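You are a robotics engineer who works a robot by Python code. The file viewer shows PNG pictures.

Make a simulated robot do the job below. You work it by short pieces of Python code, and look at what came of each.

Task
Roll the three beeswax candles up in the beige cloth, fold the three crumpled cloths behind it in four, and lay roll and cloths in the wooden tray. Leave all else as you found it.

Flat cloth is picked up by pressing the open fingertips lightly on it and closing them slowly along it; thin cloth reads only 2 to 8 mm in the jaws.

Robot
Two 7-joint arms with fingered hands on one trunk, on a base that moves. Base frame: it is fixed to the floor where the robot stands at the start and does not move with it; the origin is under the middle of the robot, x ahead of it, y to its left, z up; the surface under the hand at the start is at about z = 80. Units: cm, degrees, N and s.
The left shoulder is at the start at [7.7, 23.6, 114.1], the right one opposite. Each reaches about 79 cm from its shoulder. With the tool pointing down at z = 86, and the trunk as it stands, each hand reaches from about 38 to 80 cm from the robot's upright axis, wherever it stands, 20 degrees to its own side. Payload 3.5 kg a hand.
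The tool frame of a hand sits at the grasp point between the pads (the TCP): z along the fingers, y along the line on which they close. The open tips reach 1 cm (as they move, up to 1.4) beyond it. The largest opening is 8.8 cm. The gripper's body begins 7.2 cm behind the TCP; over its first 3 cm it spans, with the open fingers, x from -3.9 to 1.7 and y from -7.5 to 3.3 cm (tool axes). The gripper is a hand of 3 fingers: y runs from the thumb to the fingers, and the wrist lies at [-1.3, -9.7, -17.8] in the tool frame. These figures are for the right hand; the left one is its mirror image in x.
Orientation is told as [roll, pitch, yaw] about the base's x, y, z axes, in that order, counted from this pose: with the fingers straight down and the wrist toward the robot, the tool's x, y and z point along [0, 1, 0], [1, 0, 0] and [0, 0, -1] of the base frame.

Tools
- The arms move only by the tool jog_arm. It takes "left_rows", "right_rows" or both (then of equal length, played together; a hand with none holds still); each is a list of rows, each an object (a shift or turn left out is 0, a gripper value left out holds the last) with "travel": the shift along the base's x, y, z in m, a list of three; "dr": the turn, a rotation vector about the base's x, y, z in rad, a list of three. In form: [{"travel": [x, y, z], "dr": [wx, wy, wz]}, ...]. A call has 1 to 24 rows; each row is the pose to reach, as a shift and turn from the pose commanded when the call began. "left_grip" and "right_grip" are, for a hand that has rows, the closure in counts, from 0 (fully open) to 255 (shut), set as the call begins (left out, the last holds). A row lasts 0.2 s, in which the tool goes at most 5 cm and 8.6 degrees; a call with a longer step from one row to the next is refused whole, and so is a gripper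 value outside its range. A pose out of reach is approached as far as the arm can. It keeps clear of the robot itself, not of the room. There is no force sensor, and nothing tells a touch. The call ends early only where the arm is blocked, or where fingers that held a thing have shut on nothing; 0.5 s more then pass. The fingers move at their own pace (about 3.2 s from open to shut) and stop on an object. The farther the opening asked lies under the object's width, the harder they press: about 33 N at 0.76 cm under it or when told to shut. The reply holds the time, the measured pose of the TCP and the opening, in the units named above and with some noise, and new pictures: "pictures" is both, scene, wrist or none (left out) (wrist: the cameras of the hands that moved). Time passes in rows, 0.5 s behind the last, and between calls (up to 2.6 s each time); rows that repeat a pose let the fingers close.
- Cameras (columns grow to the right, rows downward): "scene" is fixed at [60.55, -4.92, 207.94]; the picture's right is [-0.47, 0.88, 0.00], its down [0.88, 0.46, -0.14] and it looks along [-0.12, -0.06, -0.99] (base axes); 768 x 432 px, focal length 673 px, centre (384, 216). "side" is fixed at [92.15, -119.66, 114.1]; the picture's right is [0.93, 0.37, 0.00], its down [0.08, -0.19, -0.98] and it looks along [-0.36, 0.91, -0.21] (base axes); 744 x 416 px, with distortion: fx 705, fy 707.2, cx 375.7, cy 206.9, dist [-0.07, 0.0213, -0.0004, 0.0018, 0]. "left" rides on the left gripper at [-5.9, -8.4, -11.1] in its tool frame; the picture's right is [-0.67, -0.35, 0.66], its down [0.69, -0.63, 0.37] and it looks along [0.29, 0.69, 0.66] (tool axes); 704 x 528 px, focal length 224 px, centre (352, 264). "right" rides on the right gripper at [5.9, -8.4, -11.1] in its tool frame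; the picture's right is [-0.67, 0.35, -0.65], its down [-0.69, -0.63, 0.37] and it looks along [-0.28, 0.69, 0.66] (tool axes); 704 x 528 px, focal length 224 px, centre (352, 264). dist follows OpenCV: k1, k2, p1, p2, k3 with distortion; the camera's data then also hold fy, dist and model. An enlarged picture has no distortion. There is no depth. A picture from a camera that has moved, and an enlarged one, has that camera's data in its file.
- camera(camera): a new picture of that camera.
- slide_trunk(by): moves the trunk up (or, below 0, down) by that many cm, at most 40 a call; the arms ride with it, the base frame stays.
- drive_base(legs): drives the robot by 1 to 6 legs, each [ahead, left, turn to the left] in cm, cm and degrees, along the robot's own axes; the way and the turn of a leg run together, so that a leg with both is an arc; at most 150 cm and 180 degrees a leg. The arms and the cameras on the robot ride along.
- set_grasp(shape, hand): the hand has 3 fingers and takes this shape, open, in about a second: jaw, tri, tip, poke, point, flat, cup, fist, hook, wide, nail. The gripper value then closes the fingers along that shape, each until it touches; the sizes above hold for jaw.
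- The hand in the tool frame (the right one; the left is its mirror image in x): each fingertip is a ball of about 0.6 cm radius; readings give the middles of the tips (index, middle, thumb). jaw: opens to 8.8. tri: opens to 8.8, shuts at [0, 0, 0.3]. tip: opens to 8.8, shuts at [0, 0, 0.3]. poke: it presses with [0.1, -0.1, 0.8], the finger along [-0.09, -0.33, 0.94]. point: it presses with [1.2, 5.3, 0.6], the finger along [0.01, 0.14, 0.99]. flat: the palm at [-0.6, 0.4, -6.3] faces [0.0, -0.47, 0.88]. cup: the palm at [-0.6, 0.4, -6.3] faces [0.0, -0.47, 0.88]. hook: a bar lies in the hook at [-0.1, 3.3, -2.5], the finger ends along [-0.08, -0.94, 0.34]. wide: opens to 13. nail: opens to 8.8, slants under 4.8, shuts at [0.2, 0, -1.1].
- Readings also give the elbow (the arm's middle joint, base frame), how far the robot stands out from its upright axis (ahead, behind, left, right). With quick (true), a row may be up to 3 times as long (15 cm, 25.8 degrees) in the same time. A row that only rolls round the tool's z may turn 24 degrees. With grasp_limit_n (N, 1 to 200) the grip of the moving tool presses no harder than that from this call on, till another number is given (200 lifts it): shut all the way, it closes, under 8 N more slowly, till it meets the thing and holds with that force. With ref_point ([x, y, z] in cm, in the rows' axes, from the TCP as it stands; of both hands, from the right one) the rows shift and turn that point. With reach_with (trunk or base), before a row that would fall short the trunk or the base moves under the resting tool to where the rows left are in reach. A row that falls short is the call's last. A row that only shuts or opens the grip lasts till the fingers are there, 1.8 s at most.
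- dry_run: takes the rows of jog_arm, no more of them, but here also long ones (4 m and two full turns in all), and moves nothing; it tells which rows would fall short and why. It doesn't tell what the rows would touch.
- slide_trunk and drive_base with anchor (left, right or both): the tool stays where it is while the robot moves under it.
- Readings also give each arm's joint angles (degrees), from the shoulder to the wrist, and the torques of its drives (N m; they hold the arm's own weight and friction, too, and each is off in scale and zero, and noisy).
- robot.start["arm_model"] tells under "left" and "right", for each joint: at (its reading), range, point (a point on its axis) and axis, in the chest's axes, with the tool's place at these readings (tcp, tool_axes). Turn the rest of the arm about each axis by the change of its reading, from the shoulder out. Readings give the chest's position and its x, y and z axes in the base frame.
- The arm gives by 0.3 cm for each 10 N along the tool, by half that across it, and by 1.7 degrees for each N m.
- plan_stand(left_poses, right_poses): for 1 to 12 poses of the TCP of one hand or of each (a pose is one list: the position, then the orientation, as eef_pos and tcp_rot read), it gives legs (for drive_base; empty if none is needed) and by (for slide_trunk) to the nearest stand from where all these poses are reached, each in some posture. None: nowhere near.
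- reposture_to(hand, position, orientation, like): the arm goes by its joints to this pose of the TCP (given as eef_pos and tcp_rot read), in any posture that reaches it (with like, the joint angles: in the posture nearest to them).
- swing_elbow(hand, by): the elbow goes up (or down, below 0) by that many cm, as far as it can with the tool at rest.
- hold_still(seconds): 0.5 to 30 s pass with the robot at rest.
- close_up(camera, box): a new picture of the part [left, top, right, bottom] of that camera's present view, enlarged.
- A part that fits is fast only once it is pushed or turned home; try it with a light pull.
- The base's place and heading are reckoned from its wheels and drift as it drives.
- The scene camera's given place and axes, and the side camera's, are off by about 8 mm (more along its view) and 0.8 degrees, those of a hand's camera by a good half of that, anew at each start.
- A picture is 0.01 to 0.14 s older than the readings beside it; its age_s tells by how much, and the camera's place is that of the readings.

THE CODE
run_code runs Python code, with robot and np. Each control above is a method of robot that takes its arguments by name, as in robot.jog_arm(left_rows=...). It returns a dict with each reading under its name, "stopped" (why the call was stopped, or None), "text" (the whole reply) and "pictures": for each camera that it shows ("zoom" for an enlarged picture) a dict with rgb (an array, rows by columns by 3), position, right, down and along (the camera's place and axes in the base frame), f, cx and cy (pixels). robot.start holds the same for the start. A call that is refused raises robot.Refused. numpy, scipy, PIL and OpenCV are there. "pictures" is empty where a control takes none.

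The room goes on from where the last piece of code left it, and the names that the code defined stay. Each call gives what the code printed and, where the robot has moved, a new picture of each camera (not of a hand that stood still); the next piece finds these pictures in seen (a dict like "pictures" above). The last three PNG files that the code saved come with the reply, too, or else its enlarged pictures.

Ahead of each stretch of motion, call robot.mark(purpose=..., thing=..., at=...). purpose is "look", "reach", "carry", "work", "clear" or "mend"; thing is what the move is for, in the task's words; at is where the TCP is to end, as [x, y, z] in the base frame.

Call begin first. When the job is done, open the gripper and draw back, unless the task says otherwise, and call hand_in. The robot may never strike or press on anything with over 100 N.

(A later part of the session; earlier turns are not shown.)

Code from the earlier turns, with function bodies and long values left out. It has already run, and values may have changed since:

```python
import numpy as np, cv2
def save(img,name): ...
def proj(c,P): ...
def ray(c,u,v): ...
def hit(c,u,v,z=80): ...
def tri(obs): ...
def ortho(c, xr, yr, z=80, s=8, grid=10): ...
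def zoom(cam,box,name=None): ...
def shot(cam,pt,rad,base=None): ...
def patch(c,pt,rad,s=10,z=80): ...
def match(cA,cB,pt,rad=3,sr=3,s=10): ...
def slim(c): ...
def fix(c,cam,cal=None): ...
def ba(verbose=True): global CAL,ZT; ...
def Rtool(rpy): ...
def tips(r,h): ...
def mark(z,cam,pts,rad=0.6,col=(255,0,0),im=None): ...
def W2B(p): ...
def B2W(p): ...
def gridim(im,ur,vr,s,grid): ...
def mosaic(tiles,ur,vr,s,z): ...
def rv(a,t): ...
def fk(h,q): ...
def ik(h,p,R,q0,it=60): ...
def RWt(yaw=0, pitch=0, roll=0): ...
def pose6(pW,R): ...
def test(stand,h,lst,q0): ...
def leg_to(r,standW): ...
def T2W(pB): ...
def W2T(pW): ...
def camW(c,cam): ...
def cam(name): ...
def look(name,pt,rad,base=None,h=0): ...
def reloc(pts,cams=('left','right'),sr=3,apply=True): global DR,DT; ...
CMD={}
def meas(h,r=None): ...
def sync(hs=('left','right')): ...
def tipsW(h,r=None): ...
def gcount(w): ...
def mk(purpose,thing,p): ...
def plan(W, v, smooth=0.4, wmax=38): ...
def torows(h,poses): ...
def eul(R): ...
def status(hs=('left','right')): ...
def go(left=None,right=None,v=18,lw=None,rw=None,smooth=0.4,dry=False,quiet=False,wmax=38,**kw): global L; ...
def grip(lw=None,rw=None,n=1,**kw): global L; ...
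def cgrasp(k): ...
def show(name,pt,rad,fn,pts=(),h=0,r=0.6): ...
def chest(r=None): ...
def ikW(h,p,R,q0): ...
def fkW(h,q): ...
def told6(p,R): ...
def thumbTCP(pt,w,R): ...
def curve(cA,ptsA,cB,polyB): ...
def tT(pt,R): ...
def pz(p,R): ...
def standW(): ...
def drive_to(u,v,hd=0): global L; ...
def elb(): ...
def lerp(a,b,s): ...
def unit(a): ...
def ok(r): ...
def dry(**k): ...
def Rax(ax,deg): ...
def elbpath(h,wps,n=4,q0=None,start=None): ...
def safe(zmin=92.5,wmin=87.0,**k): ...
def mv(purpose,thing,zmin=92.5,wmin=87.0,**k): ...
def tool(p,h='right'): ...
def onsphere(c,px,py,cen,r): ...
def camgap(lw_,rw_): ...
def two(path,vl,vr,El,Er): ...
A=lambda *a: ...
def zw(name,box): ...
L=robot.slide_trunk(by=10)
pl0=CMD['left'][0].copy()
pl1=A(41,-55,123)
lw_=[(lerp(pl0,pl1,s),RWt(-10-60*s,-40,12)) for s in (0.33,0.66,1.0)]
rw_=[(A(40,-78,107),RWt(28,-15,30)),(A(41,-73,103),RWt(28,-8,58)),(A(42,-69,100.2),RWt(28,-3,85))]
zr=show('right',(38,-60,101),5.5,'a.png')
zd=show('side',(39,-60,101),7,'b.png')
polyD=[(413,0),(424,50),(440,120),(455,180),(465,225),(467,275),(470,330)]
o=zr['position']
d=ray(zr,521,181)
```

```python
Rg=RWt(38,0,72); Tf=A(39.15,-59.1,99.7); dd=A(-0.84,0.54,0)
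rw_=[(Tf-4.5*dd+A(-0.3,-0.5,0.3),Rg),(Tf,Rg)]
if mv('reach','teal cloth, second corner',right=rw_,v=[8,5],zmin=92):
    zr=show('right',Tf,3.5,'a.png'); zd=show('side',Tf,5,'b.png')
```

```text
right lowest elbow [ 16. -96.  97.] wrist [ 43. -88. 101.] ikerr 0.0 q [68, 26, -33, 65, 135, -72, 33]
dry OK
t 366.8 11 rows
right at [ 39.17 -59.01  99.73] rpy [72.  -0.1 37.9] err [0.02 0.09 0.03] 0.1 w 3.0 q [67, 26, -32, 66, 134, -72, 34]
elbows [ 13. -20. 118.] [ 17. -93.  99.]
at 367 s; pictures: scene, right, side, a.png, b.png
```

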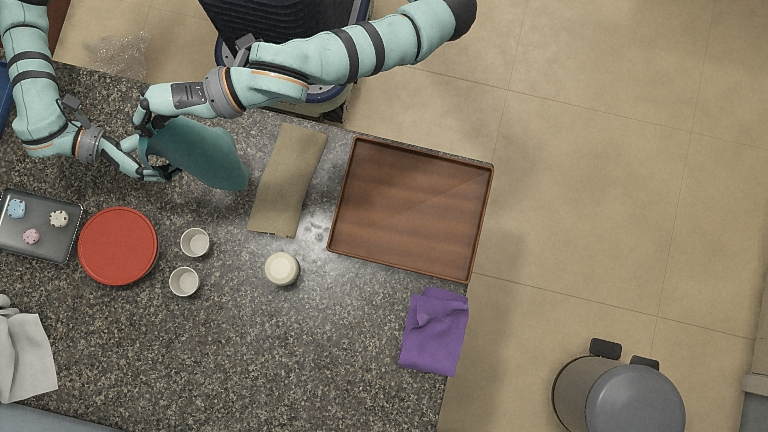

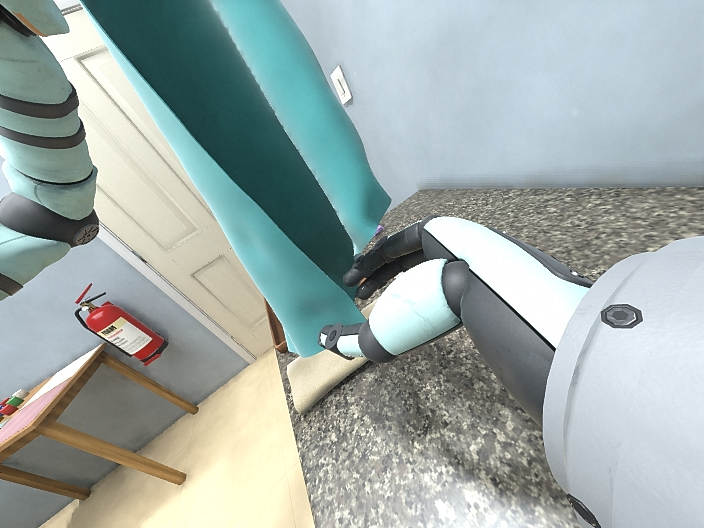

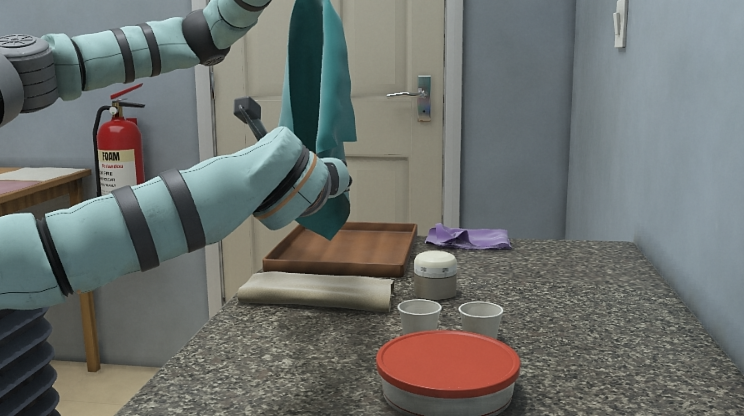

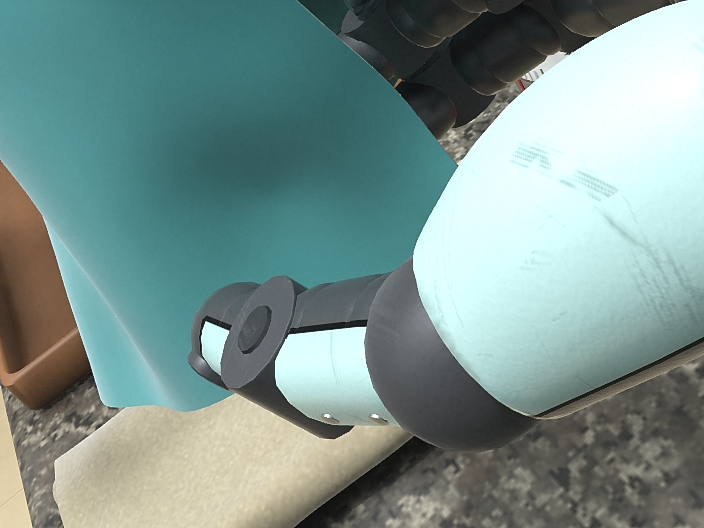

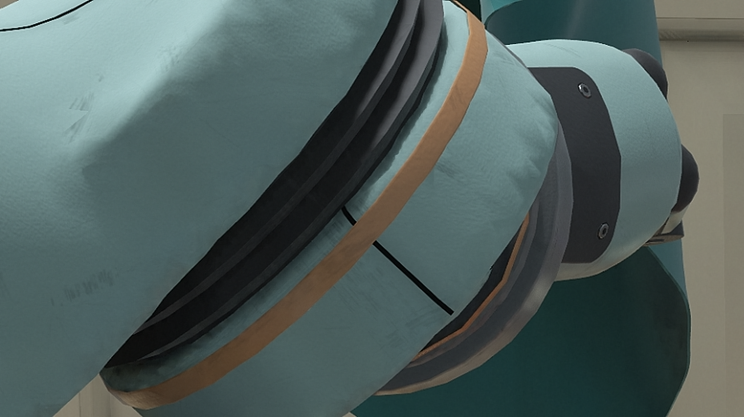

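```python
zr=show('right',Tf,4,'a.png',pts=[Tf]); zs_=show('scene',(41,-58,100),6,'c.png'); zl=show('left',Tf,8,'b.png')
```

```text
at 371 s; pictures: a.png, c.png, b.png
```

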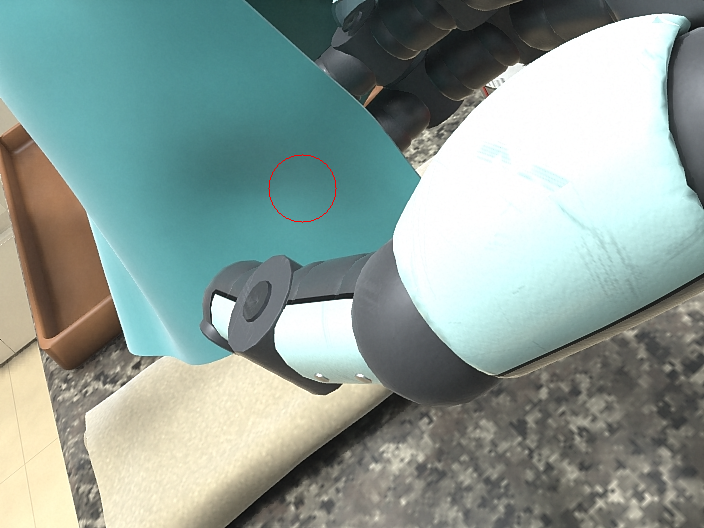

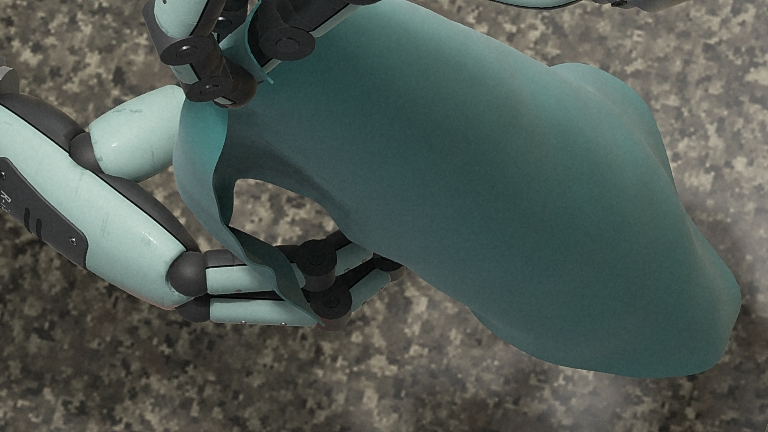

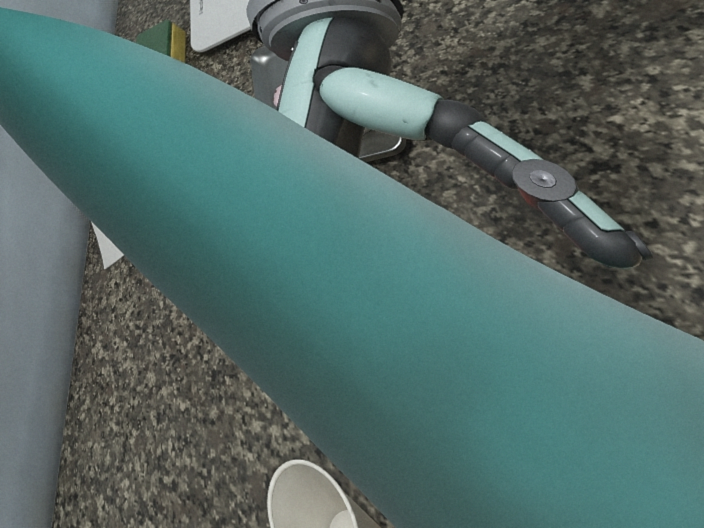

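```python
T2=Tf+0.2*dd
mk('reach','teal cloth, second corner',T2)
go(right=[(T2,Rg)],v=[('t',1.2)],rw=0,grasp_limit_n=16)
zr=show('right',T2,3.5,'a.png'); print(np.linalg.norm(T2-CMD['left'][0]))
```

```text
t 373.6 8 rows
right at [ 39.03 -58.98  99.72] rpy [72.  -0.1 37.9] err [0.05 0.01 0.02] 0.1 w 0.0 q [67, 26, -32, 66, 134, -71, 34]
23.725479721177397
at 374 s; pictures: scene, right, side, a.png
```

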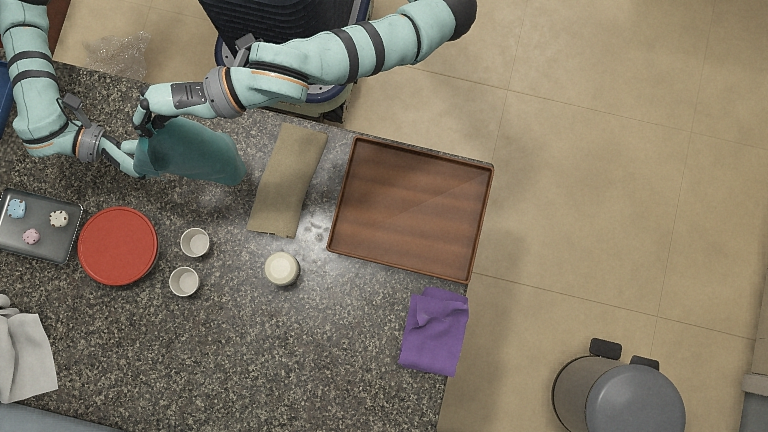

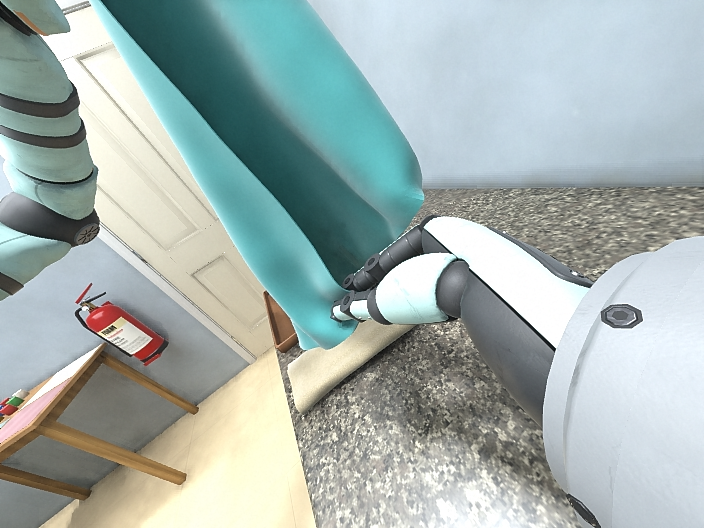

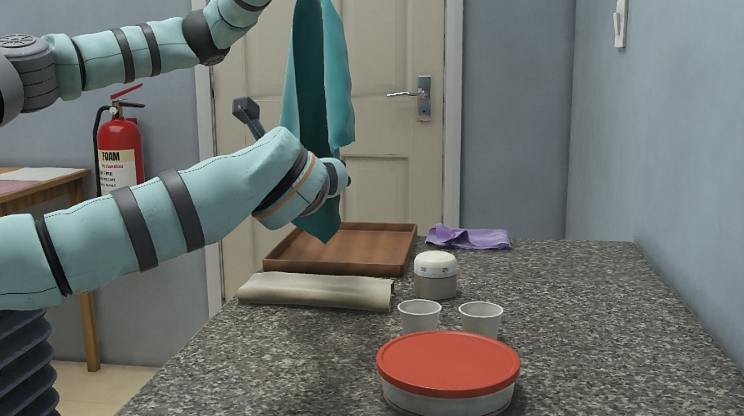

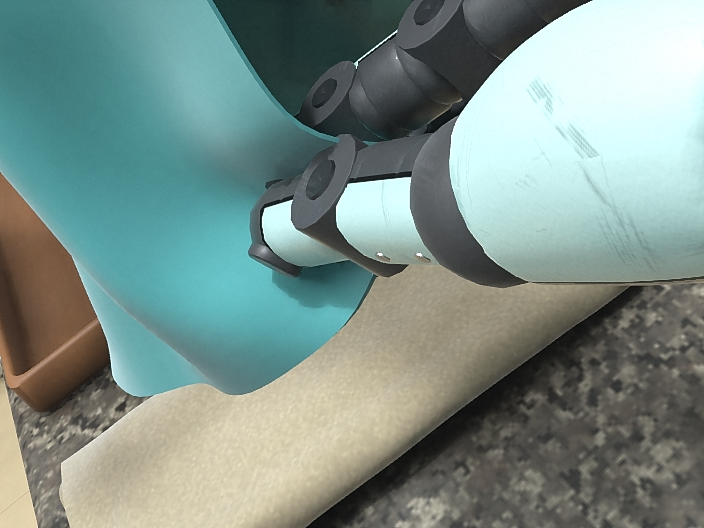

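```python
def spread(pl1,El0,El1,Ers,l0,l1,bump=0,ss=(0.25,0.5,0.75,1.0)):
    pr0=CMD['right'][0].copy(); pl0=CMD['left'][0].copy()
    d0=unit(pl0-pr0); d1=A(0,1,0); ang=np.arccos(d0@d1); lw_=[];rw_=[]
    for s,e in zip(ss,Ers):
        d=(np.sin((1-s)*ang)*d0+np.sin(s*ang)*d1)/np.sin(ang)
        pl=lerp(pl0,pl1,s)+A(0,0,bump*np.sin(np.pi*s)); ln=l0+(l1-l0)*s
        lw_.append((pl,RWt(*lerp(El0,El1,s)))); rw_.append((pl-ln*d,RWt(*e)))
    return lw_,rw_
lw_,rw_=spread(A(31,-52.5,106.5),(-70,-40,12),(-14,-28,22),[lerp((38,0,72),(12,-28,0),s) for s in (0.25,0.5,0.75,1)],23.4,23.5,bump=1.5)
print([w[0].round(1).tolist() for w in rw_]); print(camgap(lw_,rw_))
if mv('work','teal cloth: spread it by two corners',left=lw_,right=rw_,v=12):
    za=show('left',(31,-64,95),12,'a.png'); zb=show('right',(31,-64,95),12,'b.png'); zd=show('side',(31,-64,94),14,'c.png')
```

```text
[[36.7, -66.0, 99.7], [34.7, -71.7, 101.2], [32.8, -75.2, 103.7], [31.0, -76.0, 106.5]]
[(30.3, 31.3, 26.2), (27.1, 29.5, 27.2), (21.3, 25.7, 25.6), (14.0, 20.4, 19.5)]
left lowest elbow [ 12. -20. 119.] wrist [ 14. -54. 117.] ikerr 0.0 q [109, 59, -81, 137, 80, -123, 128]
right lowest elbow [ 17. -95.  99.] wrist [ 40. -80. 105.] ikerr 0.0 q [72, 64, -41, 140, 69, -105, 105]
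dry OK
t 378.4 14 rows
left at [ 30.98 -52.58 106.46] rpy [ 22.  -28.  -14.1] err [-0.02 -0.08 -0.04] 0.1 w 0.0 q [109, 59, -81, 138, 80, -123, 129]
right at [ 30.95 -76.03 106.47] rpy [  0.  -28.1  11.8] err [-0.05 -0.03 -0.03] 0.2 w 0.0 q [73, 65, -42, 141, 69, -105, 106]
elbows [ 16. -26. 122.] [  12. -108.  110.]
at 379 s; pictures: scene, right, left, side, a.png, b.png, c.png
```

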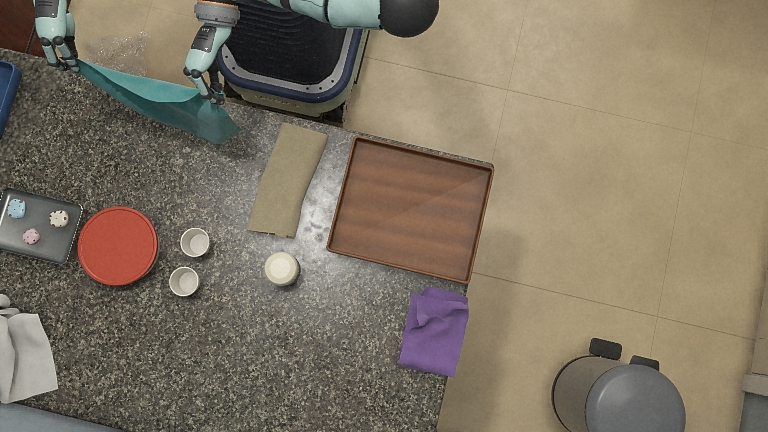

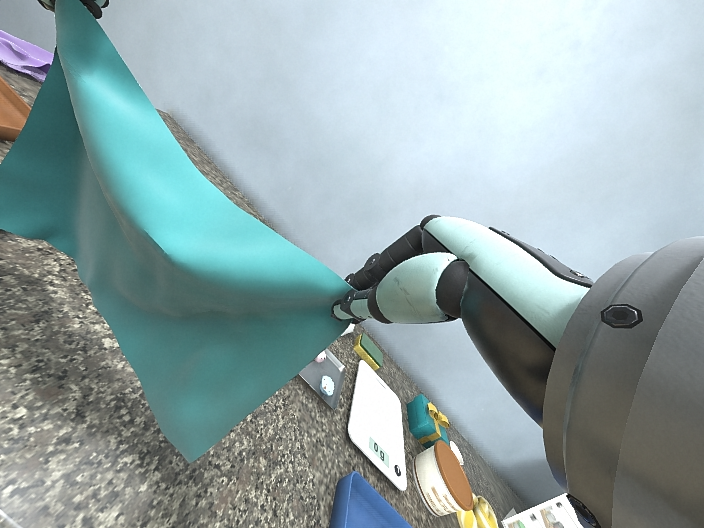

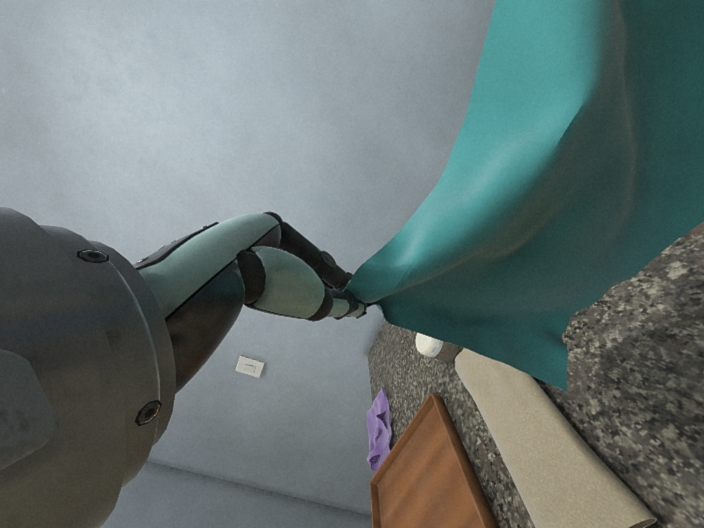

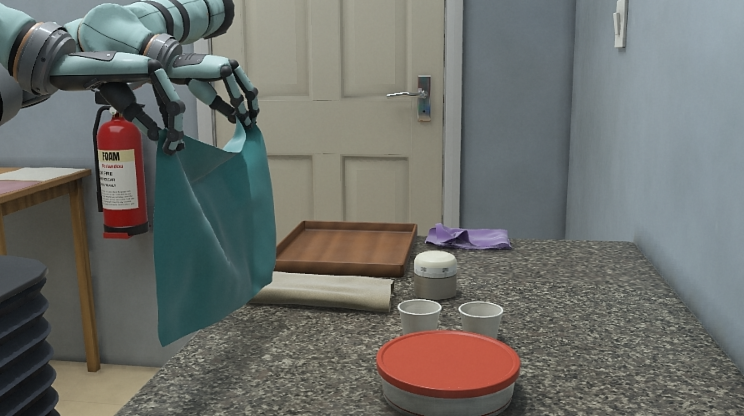

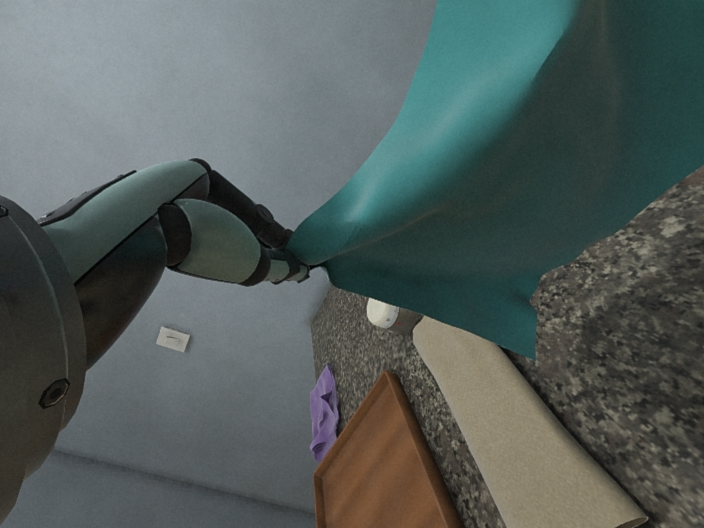

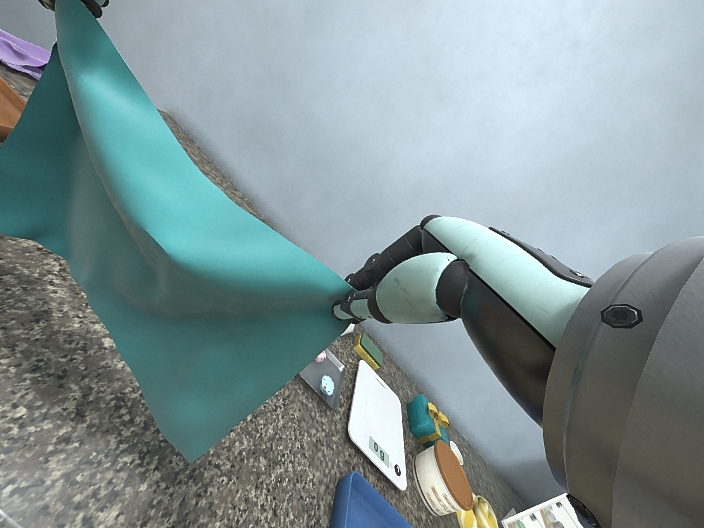

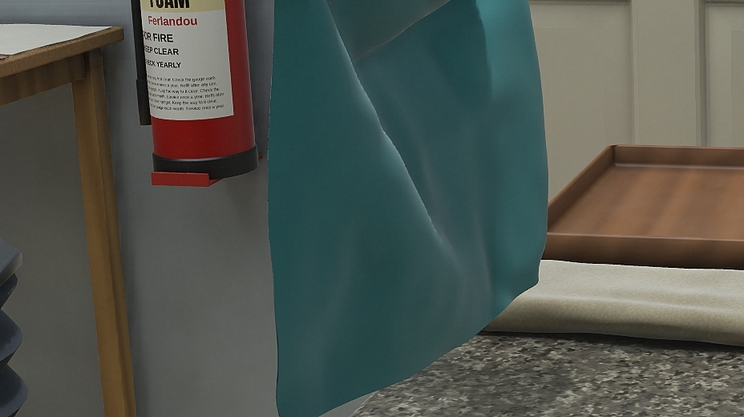

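```python
zb=cam('right'); za=cam('left'); zd=cam('side'); zs_=show('scene',(32,-64,92),12,'a.png')
zd=show('side',(31,-66,86),9,'b.png')
print(tri([(zb,193,462),(cam('side'),160,345)]))
for z in (84,85,86): print(hit(za,567,389,z).round(1),np.round(proj(zd,hit(za,567,389,z))),np.round(proj(zs_,hit(za,567,389,z))))
```

```text
(array([ 29.55073747, -78.27840089,  87.31303915]), [0.1, 0.1])
[ 33.1 -50.5  84. ] [606. 100.] [606. 305.]
[ 32.4 -50.8  85. ] [586.  77.] [601. 292.]
[ 31.8 -51.2  86. ] [566.  54.] [596. 278.]
at 380 s; pictures: a.png, b.png
```

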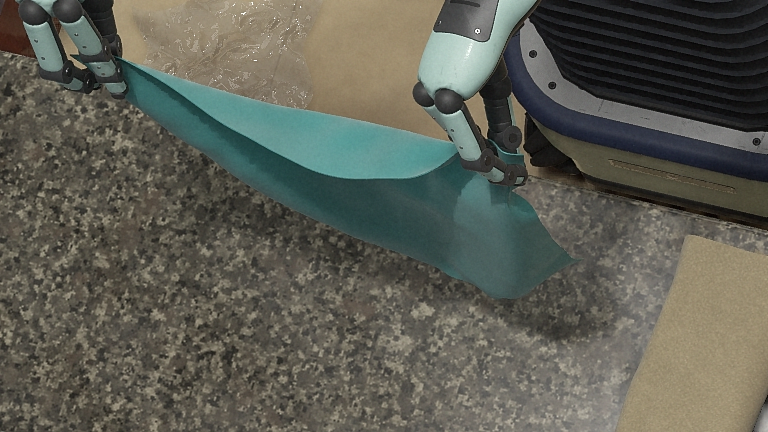

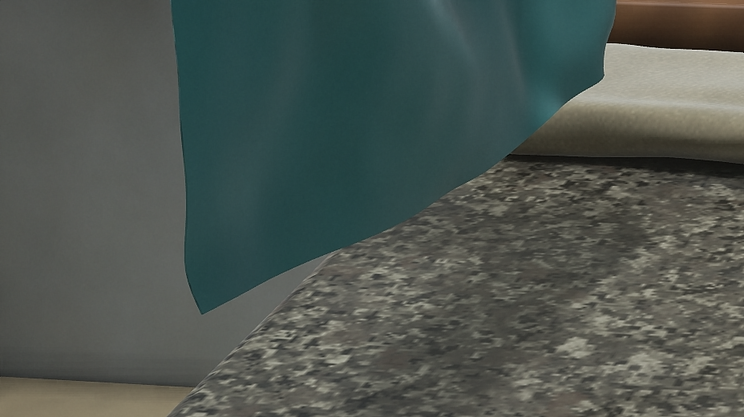

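```python
path=[(30,101.2),(33.5,98.3),(39,94.8),(45.8,90.2)]
lw_,rw_=two(path,-52.6,-76.8,[(-14,-22,20),(-14,-20,20),(-12,-17,20),(-12,-14,20)],[(12,-22,0),(12,-20,0),(12,-17,0),(12,-14,0)])
print(camgap(lw_,rw_))
if mv('work','teal cloth: lay its lower half flat',left=lw_,right=rw_,v=[9,7,8,8]):
    zs_=show('scene',(38,-65,80.3),13,'a.png')
    ur=(26,50); vr=(-82,-47)
    im=ortho(zs_,ur,vr,z=80.3,s=22,grid=0); save(gridim(im,ur,vr,22,2),'b.png')
    zd=show('side',(39,-66,84),9,'c.png')
```

```text
[(14.7, 21.1, 20.3), (14.6, 21.0, 20.1), (14.1, 20.4, 19.6), (13.9, 20.3, 19.3)]
left lowest elbow [ 19. -30. 112.] wrist [ 32. -55. 104.] ikerr 0.0 q [92, 44, -86, 95, 56, -84, 96]
right lowest elbow [  15. -103.  103.] wrist [ 33. -81. 105.] ikerr 0.0 q [66, 49, -52, 97, 54, -72, 73]
dry OK
t 383.8 18 rows
left at [ 45.77 -52.62  90.15] rpy [ 20.  -14.2 -12.1] err [-0.03 -0.02 -0.05] 0.2 w 0.0 q [92, 45, -87, 96, 56, -85, 97]
right at [ 45.78 -76.8   90.21] rpy [  0.2 -14.1  12.2] err [-0.02  0.    0.01] 0.3 w 0.0 q [66, 49, -51, 99, 54, -73, 73]
elbows [ 19. -30. 112.] [  14. -104.  103.]
at 384 s; pictures: scene, right, left, side, a.png, b.png, c.png
```

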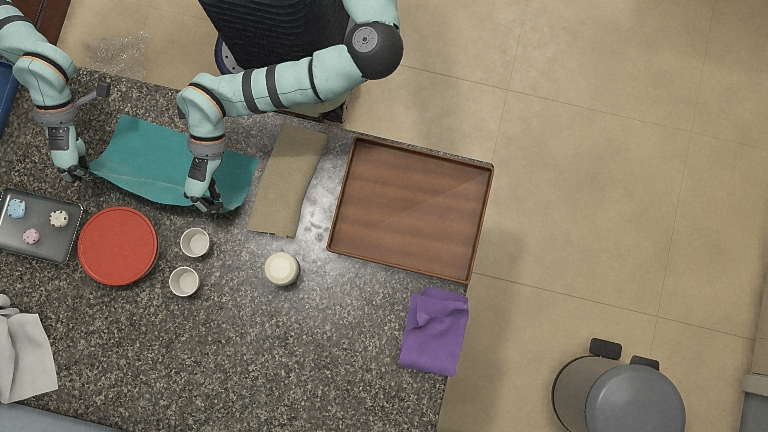

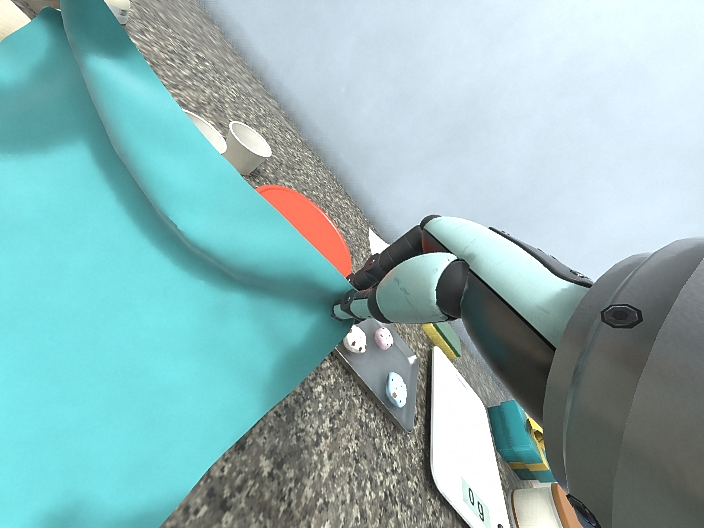

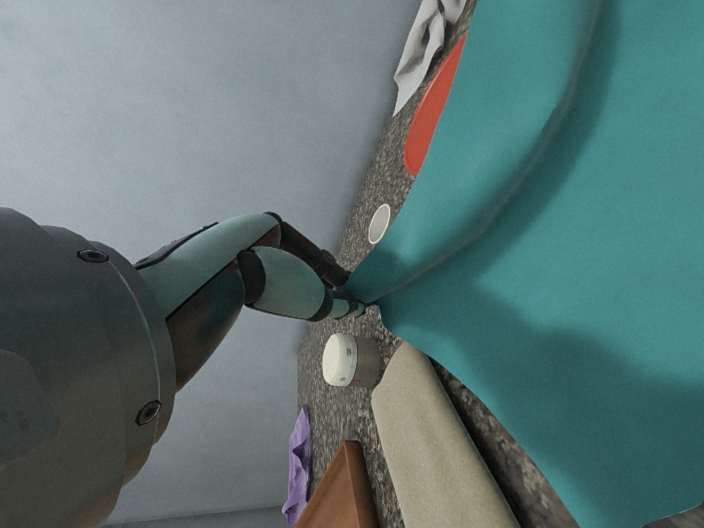

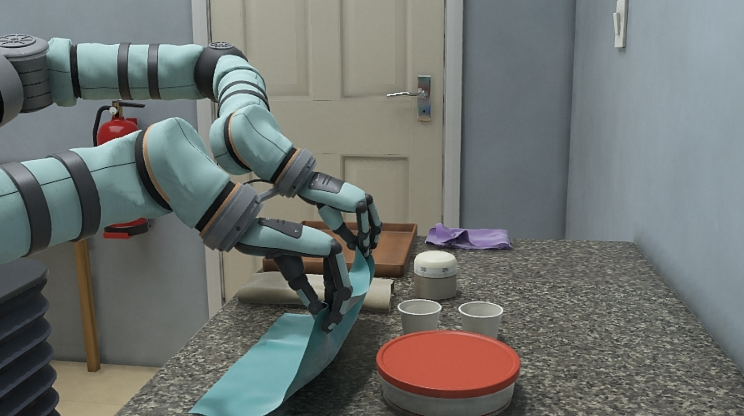

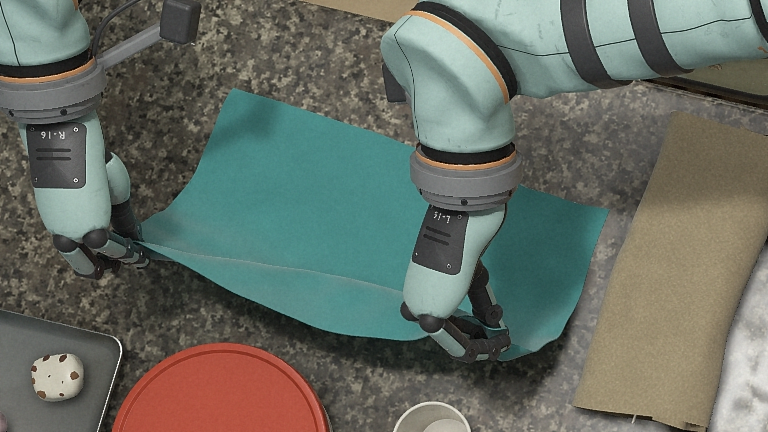

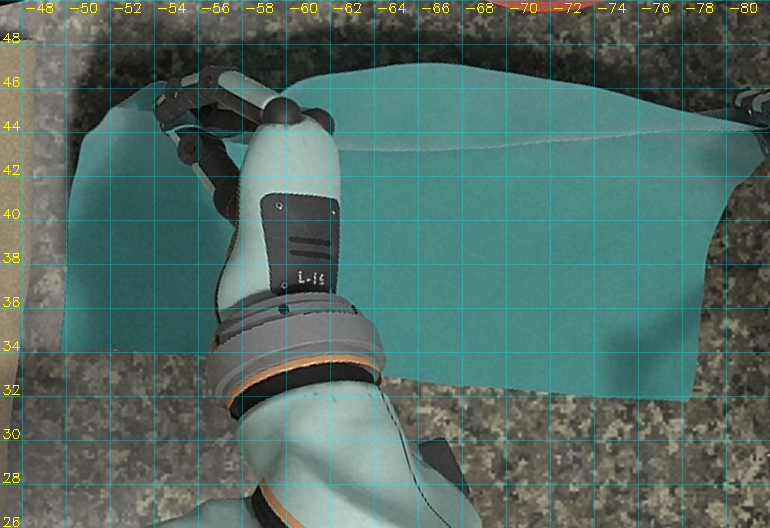

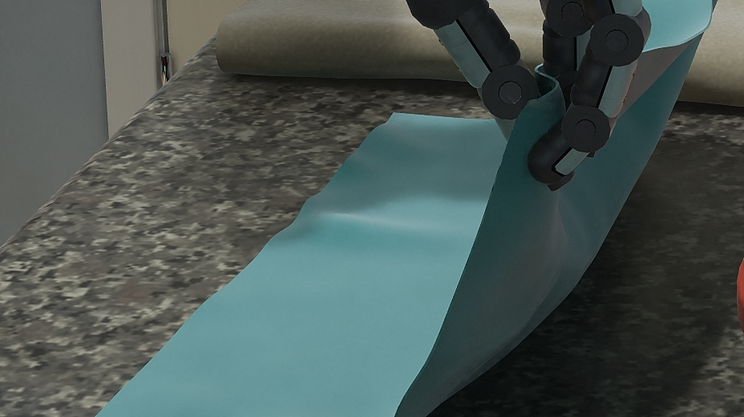

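```python
Kl=hit(zs_,607,210,80.3); Kr=hit(zs_,233,89,80.3); print(Kl.round(1),Kr.round(1))
e=unit(Kl-Kr); n=A(e[1],-e[0],0)
TL=Kl-2.0*e+3.1*n; TR=Kr+1.95*e+3.4*n; TL[2]=TR[2]=82.15
print(TL.round(1),TR.round(1),np.linalg.norm(TL-TR))
offs=[(8.0,6.9),(4.4,5.3),(1.4,2.6),(0,0)]; ps=[-22,-26,-28,-28]
lw_=[(TL+a*n+A(0,0,b),RWt(-14,p,25)) for (a,b),p in zip(offs,ps)]
rw_=[(TR+a*n+A(0,0,b),RWt(8,p-3,-3)) for (a,b),p in zip(offs,ps)]
print(camgap(lw_,rw_),(TL+lw_[-1][1]@A(-5.9,-8.4,-11.1)).round(1))
if mv('work','teal cloth: first fold',left=lw_,right=rw_,v=[7,8,7,4],wmin=86,zmin=90):
    zs_=show('scene',(38,-65,80.3),13,'a.png'); zd=show('side',(37,-70,82),7,'c.png'); zb=show('right',(35,-66,81),9,'b.png')
```

```text
[ 34.1 -49.8  80.3] [ 31.9 -78.2  80.3]
[ 37.1 -52.1  82.2] [ 35.4 -76.5  82.2] 24.521792138429554
[(12.9, 19.3, 18.3), (13.0, 19.4, 18.5), (13.1, 19.5, 18.6), (13.1, 19.5, 18.6)] [ 24.  -59.1  84.9]
left lowest elbow [ 17. -28. 104.] wrist [ 20. -54.  92.] ikerr 0.0 q [77, 43, -94, 111, 32, -108, 124]
right lowest elbow [   7. -106.   93.] wrist [ 18. -79.  92.] ikerr 0.0 q [41, 47, -56, 119, 8, -80, 99]
dry OK
t 387.3 13 rows
left at [ 37.02 -52.08  82.14] rpy [ 24.9 -28.1 -14.1] err [-0.04 -0.03 -0.01] 0.2 w 0.0 q [77, 43, -94, 112, 32, -109, 124]
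right at [ 35.39 -76.58  82.13] rpy [ -3.3 -30.9   8.1] err [-0.03 -0.06 -0.02] 0.3 w 0.0 q [41, 47, -56, 120, 8, -81, 98]
elbows [ 17. -28. 104.] [   6. -106.   93.]
at 388 s; pictures: scene, right, left, side, a.png, c.png, b.png
```

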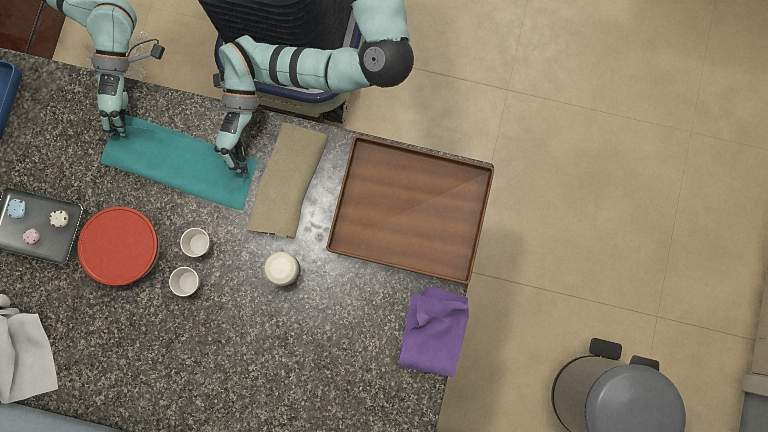

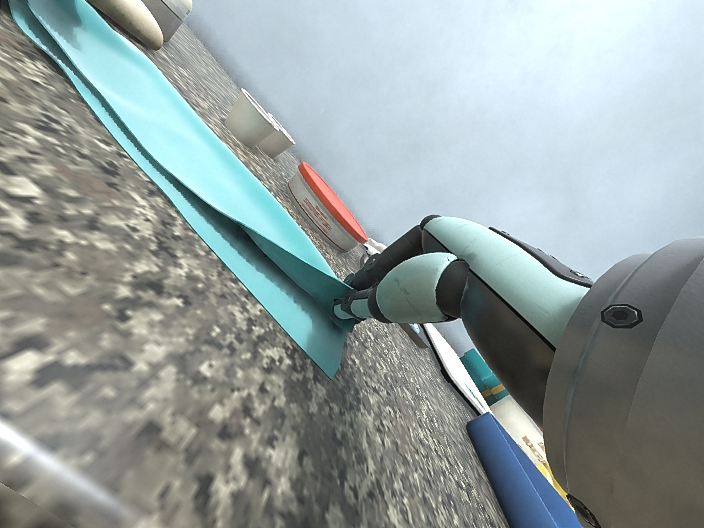

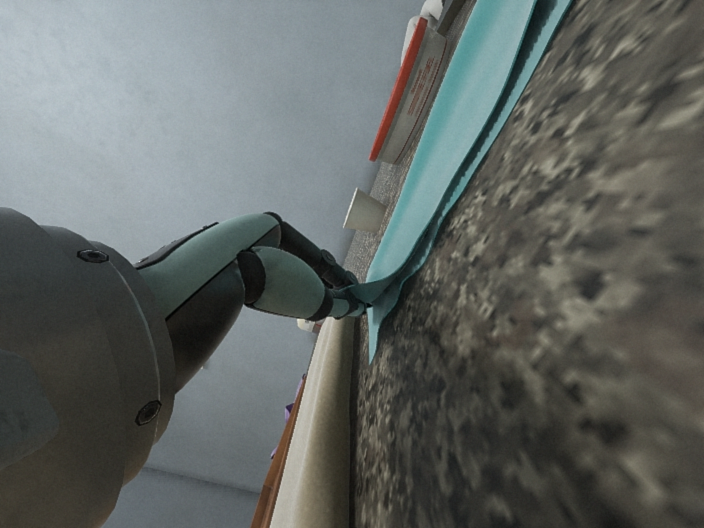

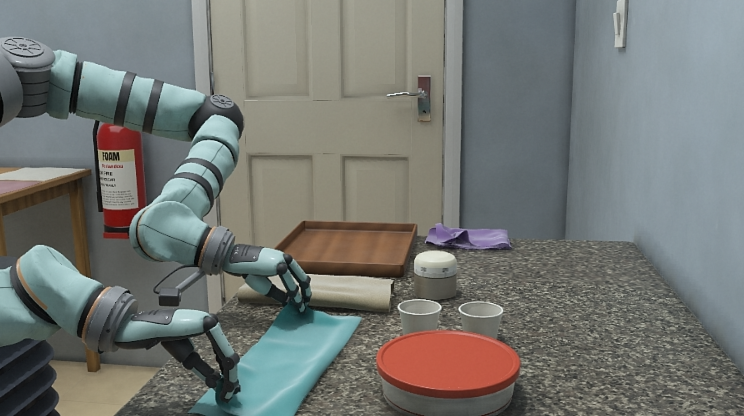

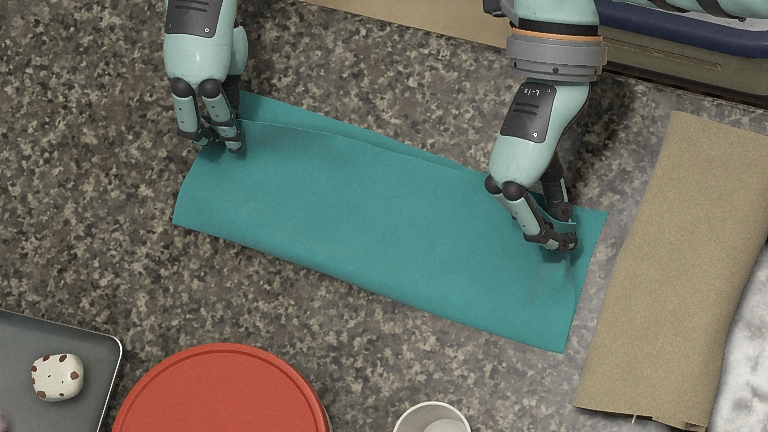

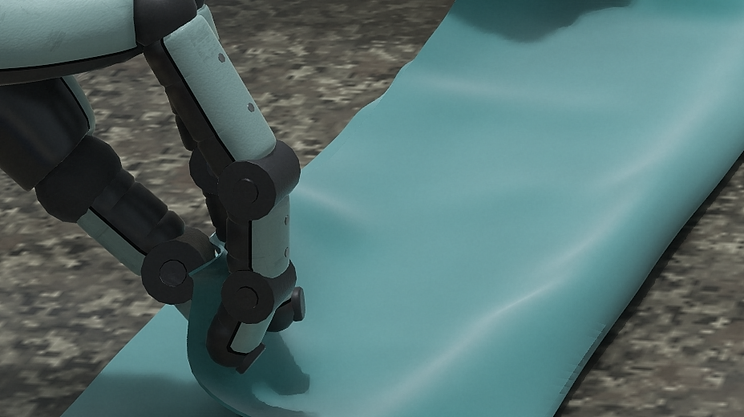

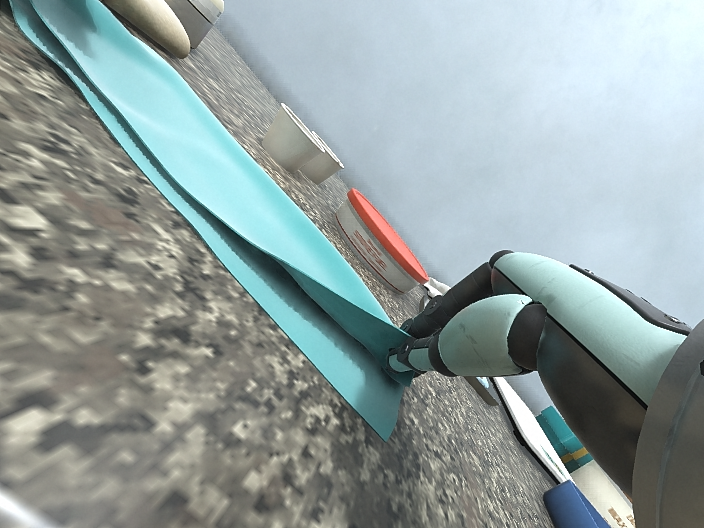

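```python
Fl=hit(zs_,563,353,80.6); Fr=hit(zs_,172,223,80.6); print(Fl.round(1),Fr.round(1))
pl,Rl=CMD['left']; pr,Rr=CMD['right']
mk('clear','teal cloth',pr-3.8*n)
go(left=[(pl,Rl),(pl-3.6*n+A(0,0,-0.05),Rl)],right=[(pr,Rr),(pr-3.8*n+A(0,0,-0.05),Rr)],v=[('t',0.8),4],lw=1.8,rw=1.8)
M0=(Kl+Kr)/2; M1=(Fl+Fr)/2; ang=np.degrees(np.arctan2(n[1],n[0])); print(M0.round(1),M1.round(1),ang)
Rl2=Rax(e,9)@RWt(-90+ang,0,0); Rr2=Rax(e,-8)@RWt(90+ang,0,0); print(Rl2[:,2].round(2),Rr2[:,2].round(2))
PF=M0+8.5*n; PN=M0+2.1*n
lw_=[(pl-3.6*n+A(0,0,4.5),RWt(-22,-18,18)),(A(38,-56,89),RWt(-58,-5,6)),(A(PF[0]+0.7,PF[1]+0.8,87),Rl2)]
rw_=[(pr-3.8*n+A(0,0,4.5),RWt(16,-20,-3)),(A(32.5,-71,89),RWt(52,-6,-5)),(A(PN[0]-0.7,PN[1]-0.8,87),Rr2)]
print(camgap(lw_,rw_))
if mv('reach','teal cloth, middle line',left=lw_,right=rw_,v=12,lw=4.0,rw=4.0,zmin=90):
    za=show('left',(38,-62,80.5),9,'a.png'); zb=show('right',(36,-66,80.5),9,'b.png'); zs_=show('scene',(38,-65,80.3),13,'c.png')
```

```text
[ 44.8 -50.1  80.6] [ 42.4 -79.4  80.6]
t 391.5 11 rows
left at [ 33.52 -51.75  82.08] rpy [ 24.9 -28.1 -14.1] err [ 0.04  0.02 -0.02] 0.2 w 1.75 q [72, 44, -92, 119, 33, -117, 127]
right at [ 31.58 -76.28  82.1 ] rpy [ -3.3 -30.9   8.1] err [-0.05 -0.06 -0.  ] 0.3 w 1.73 q [37, 47, -57, 126, 7, -87, 100]
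[ 33.  -64.   80.3] [ 43.6 -64.8  80.6] -4.541445001001355
[-0.16  0.01 -0.99] [ 0.14 -0.01 -0.99]
[(17.2, 22.3, 22.9), (23.1, 20.0, 24.4), (21.6, 12.1, 19.3)]
left lowest elbow [ 16. -26. 104.] wrist [ 16. -53.  94.] ikerr 0.0 q [94, 16, -82, 25, 161, -90, -46]
right lowest elbow [   5. -107.   94.] wrist [ 15. -79.  94.] ikerr 0.0 q [77, 44, -66, 94, 102, -60, -10]
dry OK
t 395.2 15 rows
left at [ 42.35 -63.99  86.96] rpy [ -9.   -0.3 -94.4] err [ 0.18 -0.1  -0.04] 0.3 w 3.85 q [92, 18, -73, 29, 152, -91, -43]
right at [ 34.36 -65.    87.  ] rpy [-7.8 -0.  85.5] err [-0.04 -0.02 -0.  ] 0.2 w 3.85 q [77, 44, -65, 96, 101, -62, -8]
elbows [ 20. -43. 108.] [ 18. -99. 106.]
at 395 s; pictures: scene, right, left, side, a.png, b.png, c.png
```

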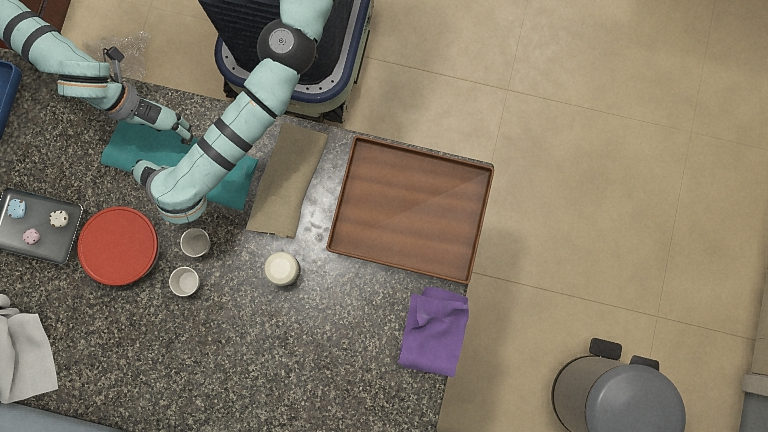

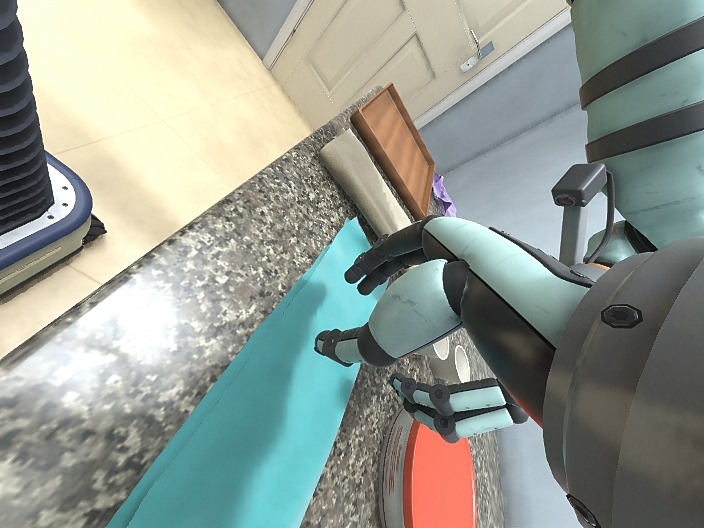

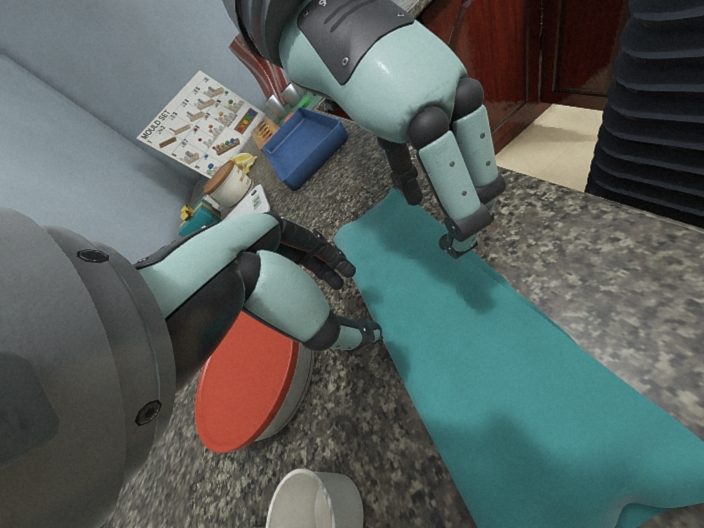

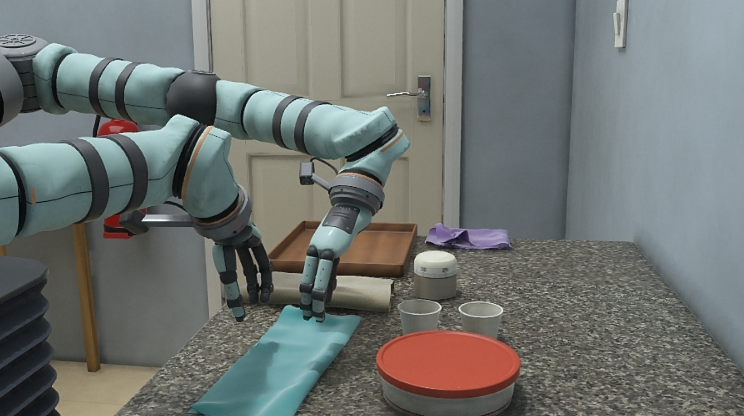

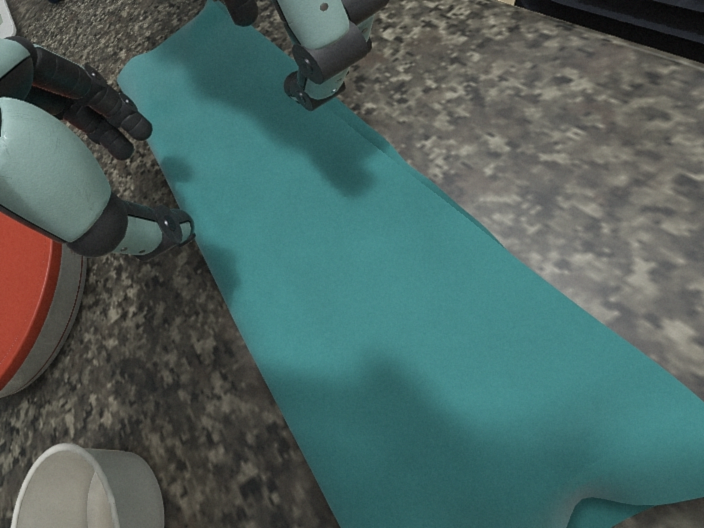

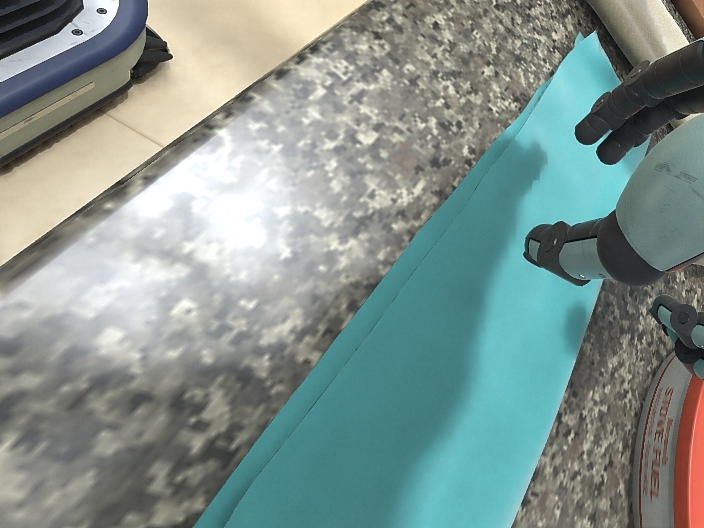

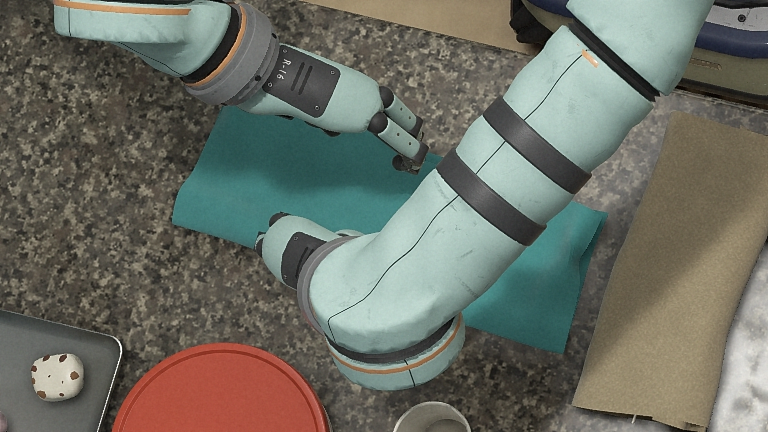

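```python
def at(p,z): return A(p[0],p[1],z)
PF=M0+8.6*n; PN=M0+2.4*n
lw_=[(at(PF,82.2),Rl2),(at(PF,80.95),Rl2)]
rw_=[(at(PN,82.2),Rr2),(at(PN,80.95),Rr2)]
print(camgap(lw_,rw_))
if mv('reach','teal cloth, middle line',left=lw_,right=rw_,v=[9,3],zmin=92):
    mk('work','teal cloth: pinch up the middle line',rw_[-1][0])
    go(left=[lw_[-1]],right=[rw_[-1]],v=[('t',2.0)],lw=0,rw=0,grasp_limit_n=10)
    za=show('left',(38,-63,81),7,'a.png'); zb=show('right',(35,-64,81),6,'b.png'); zd=show('side',(38,-66,82),8,'c.png')
```

```text
[(19.4, 10.2, 17.2), (19.4, 10.2, 17.2)]
left lowest elbow [ 19. -48. 105.] wrist [ 46. -55.  98.] ikerr 0.2 q [89, 7, -74, 11, 152, -90, -53]
right lowest elbow [ 17. -97. 102.] wrist [ 33. -74.  99.] ikerr 0.0 q [72, 38, -66, 87, 97, -57, -16]
dry left hand would fall short: row 6, 7 (row 6: the arm is stretched; short by 0.5 cm and 0.0 degrees; the last pose is in reach with the trunk moved by -10.0 cm; with reach
NOT MOVED
at 395 s; pictures: scene, side
```

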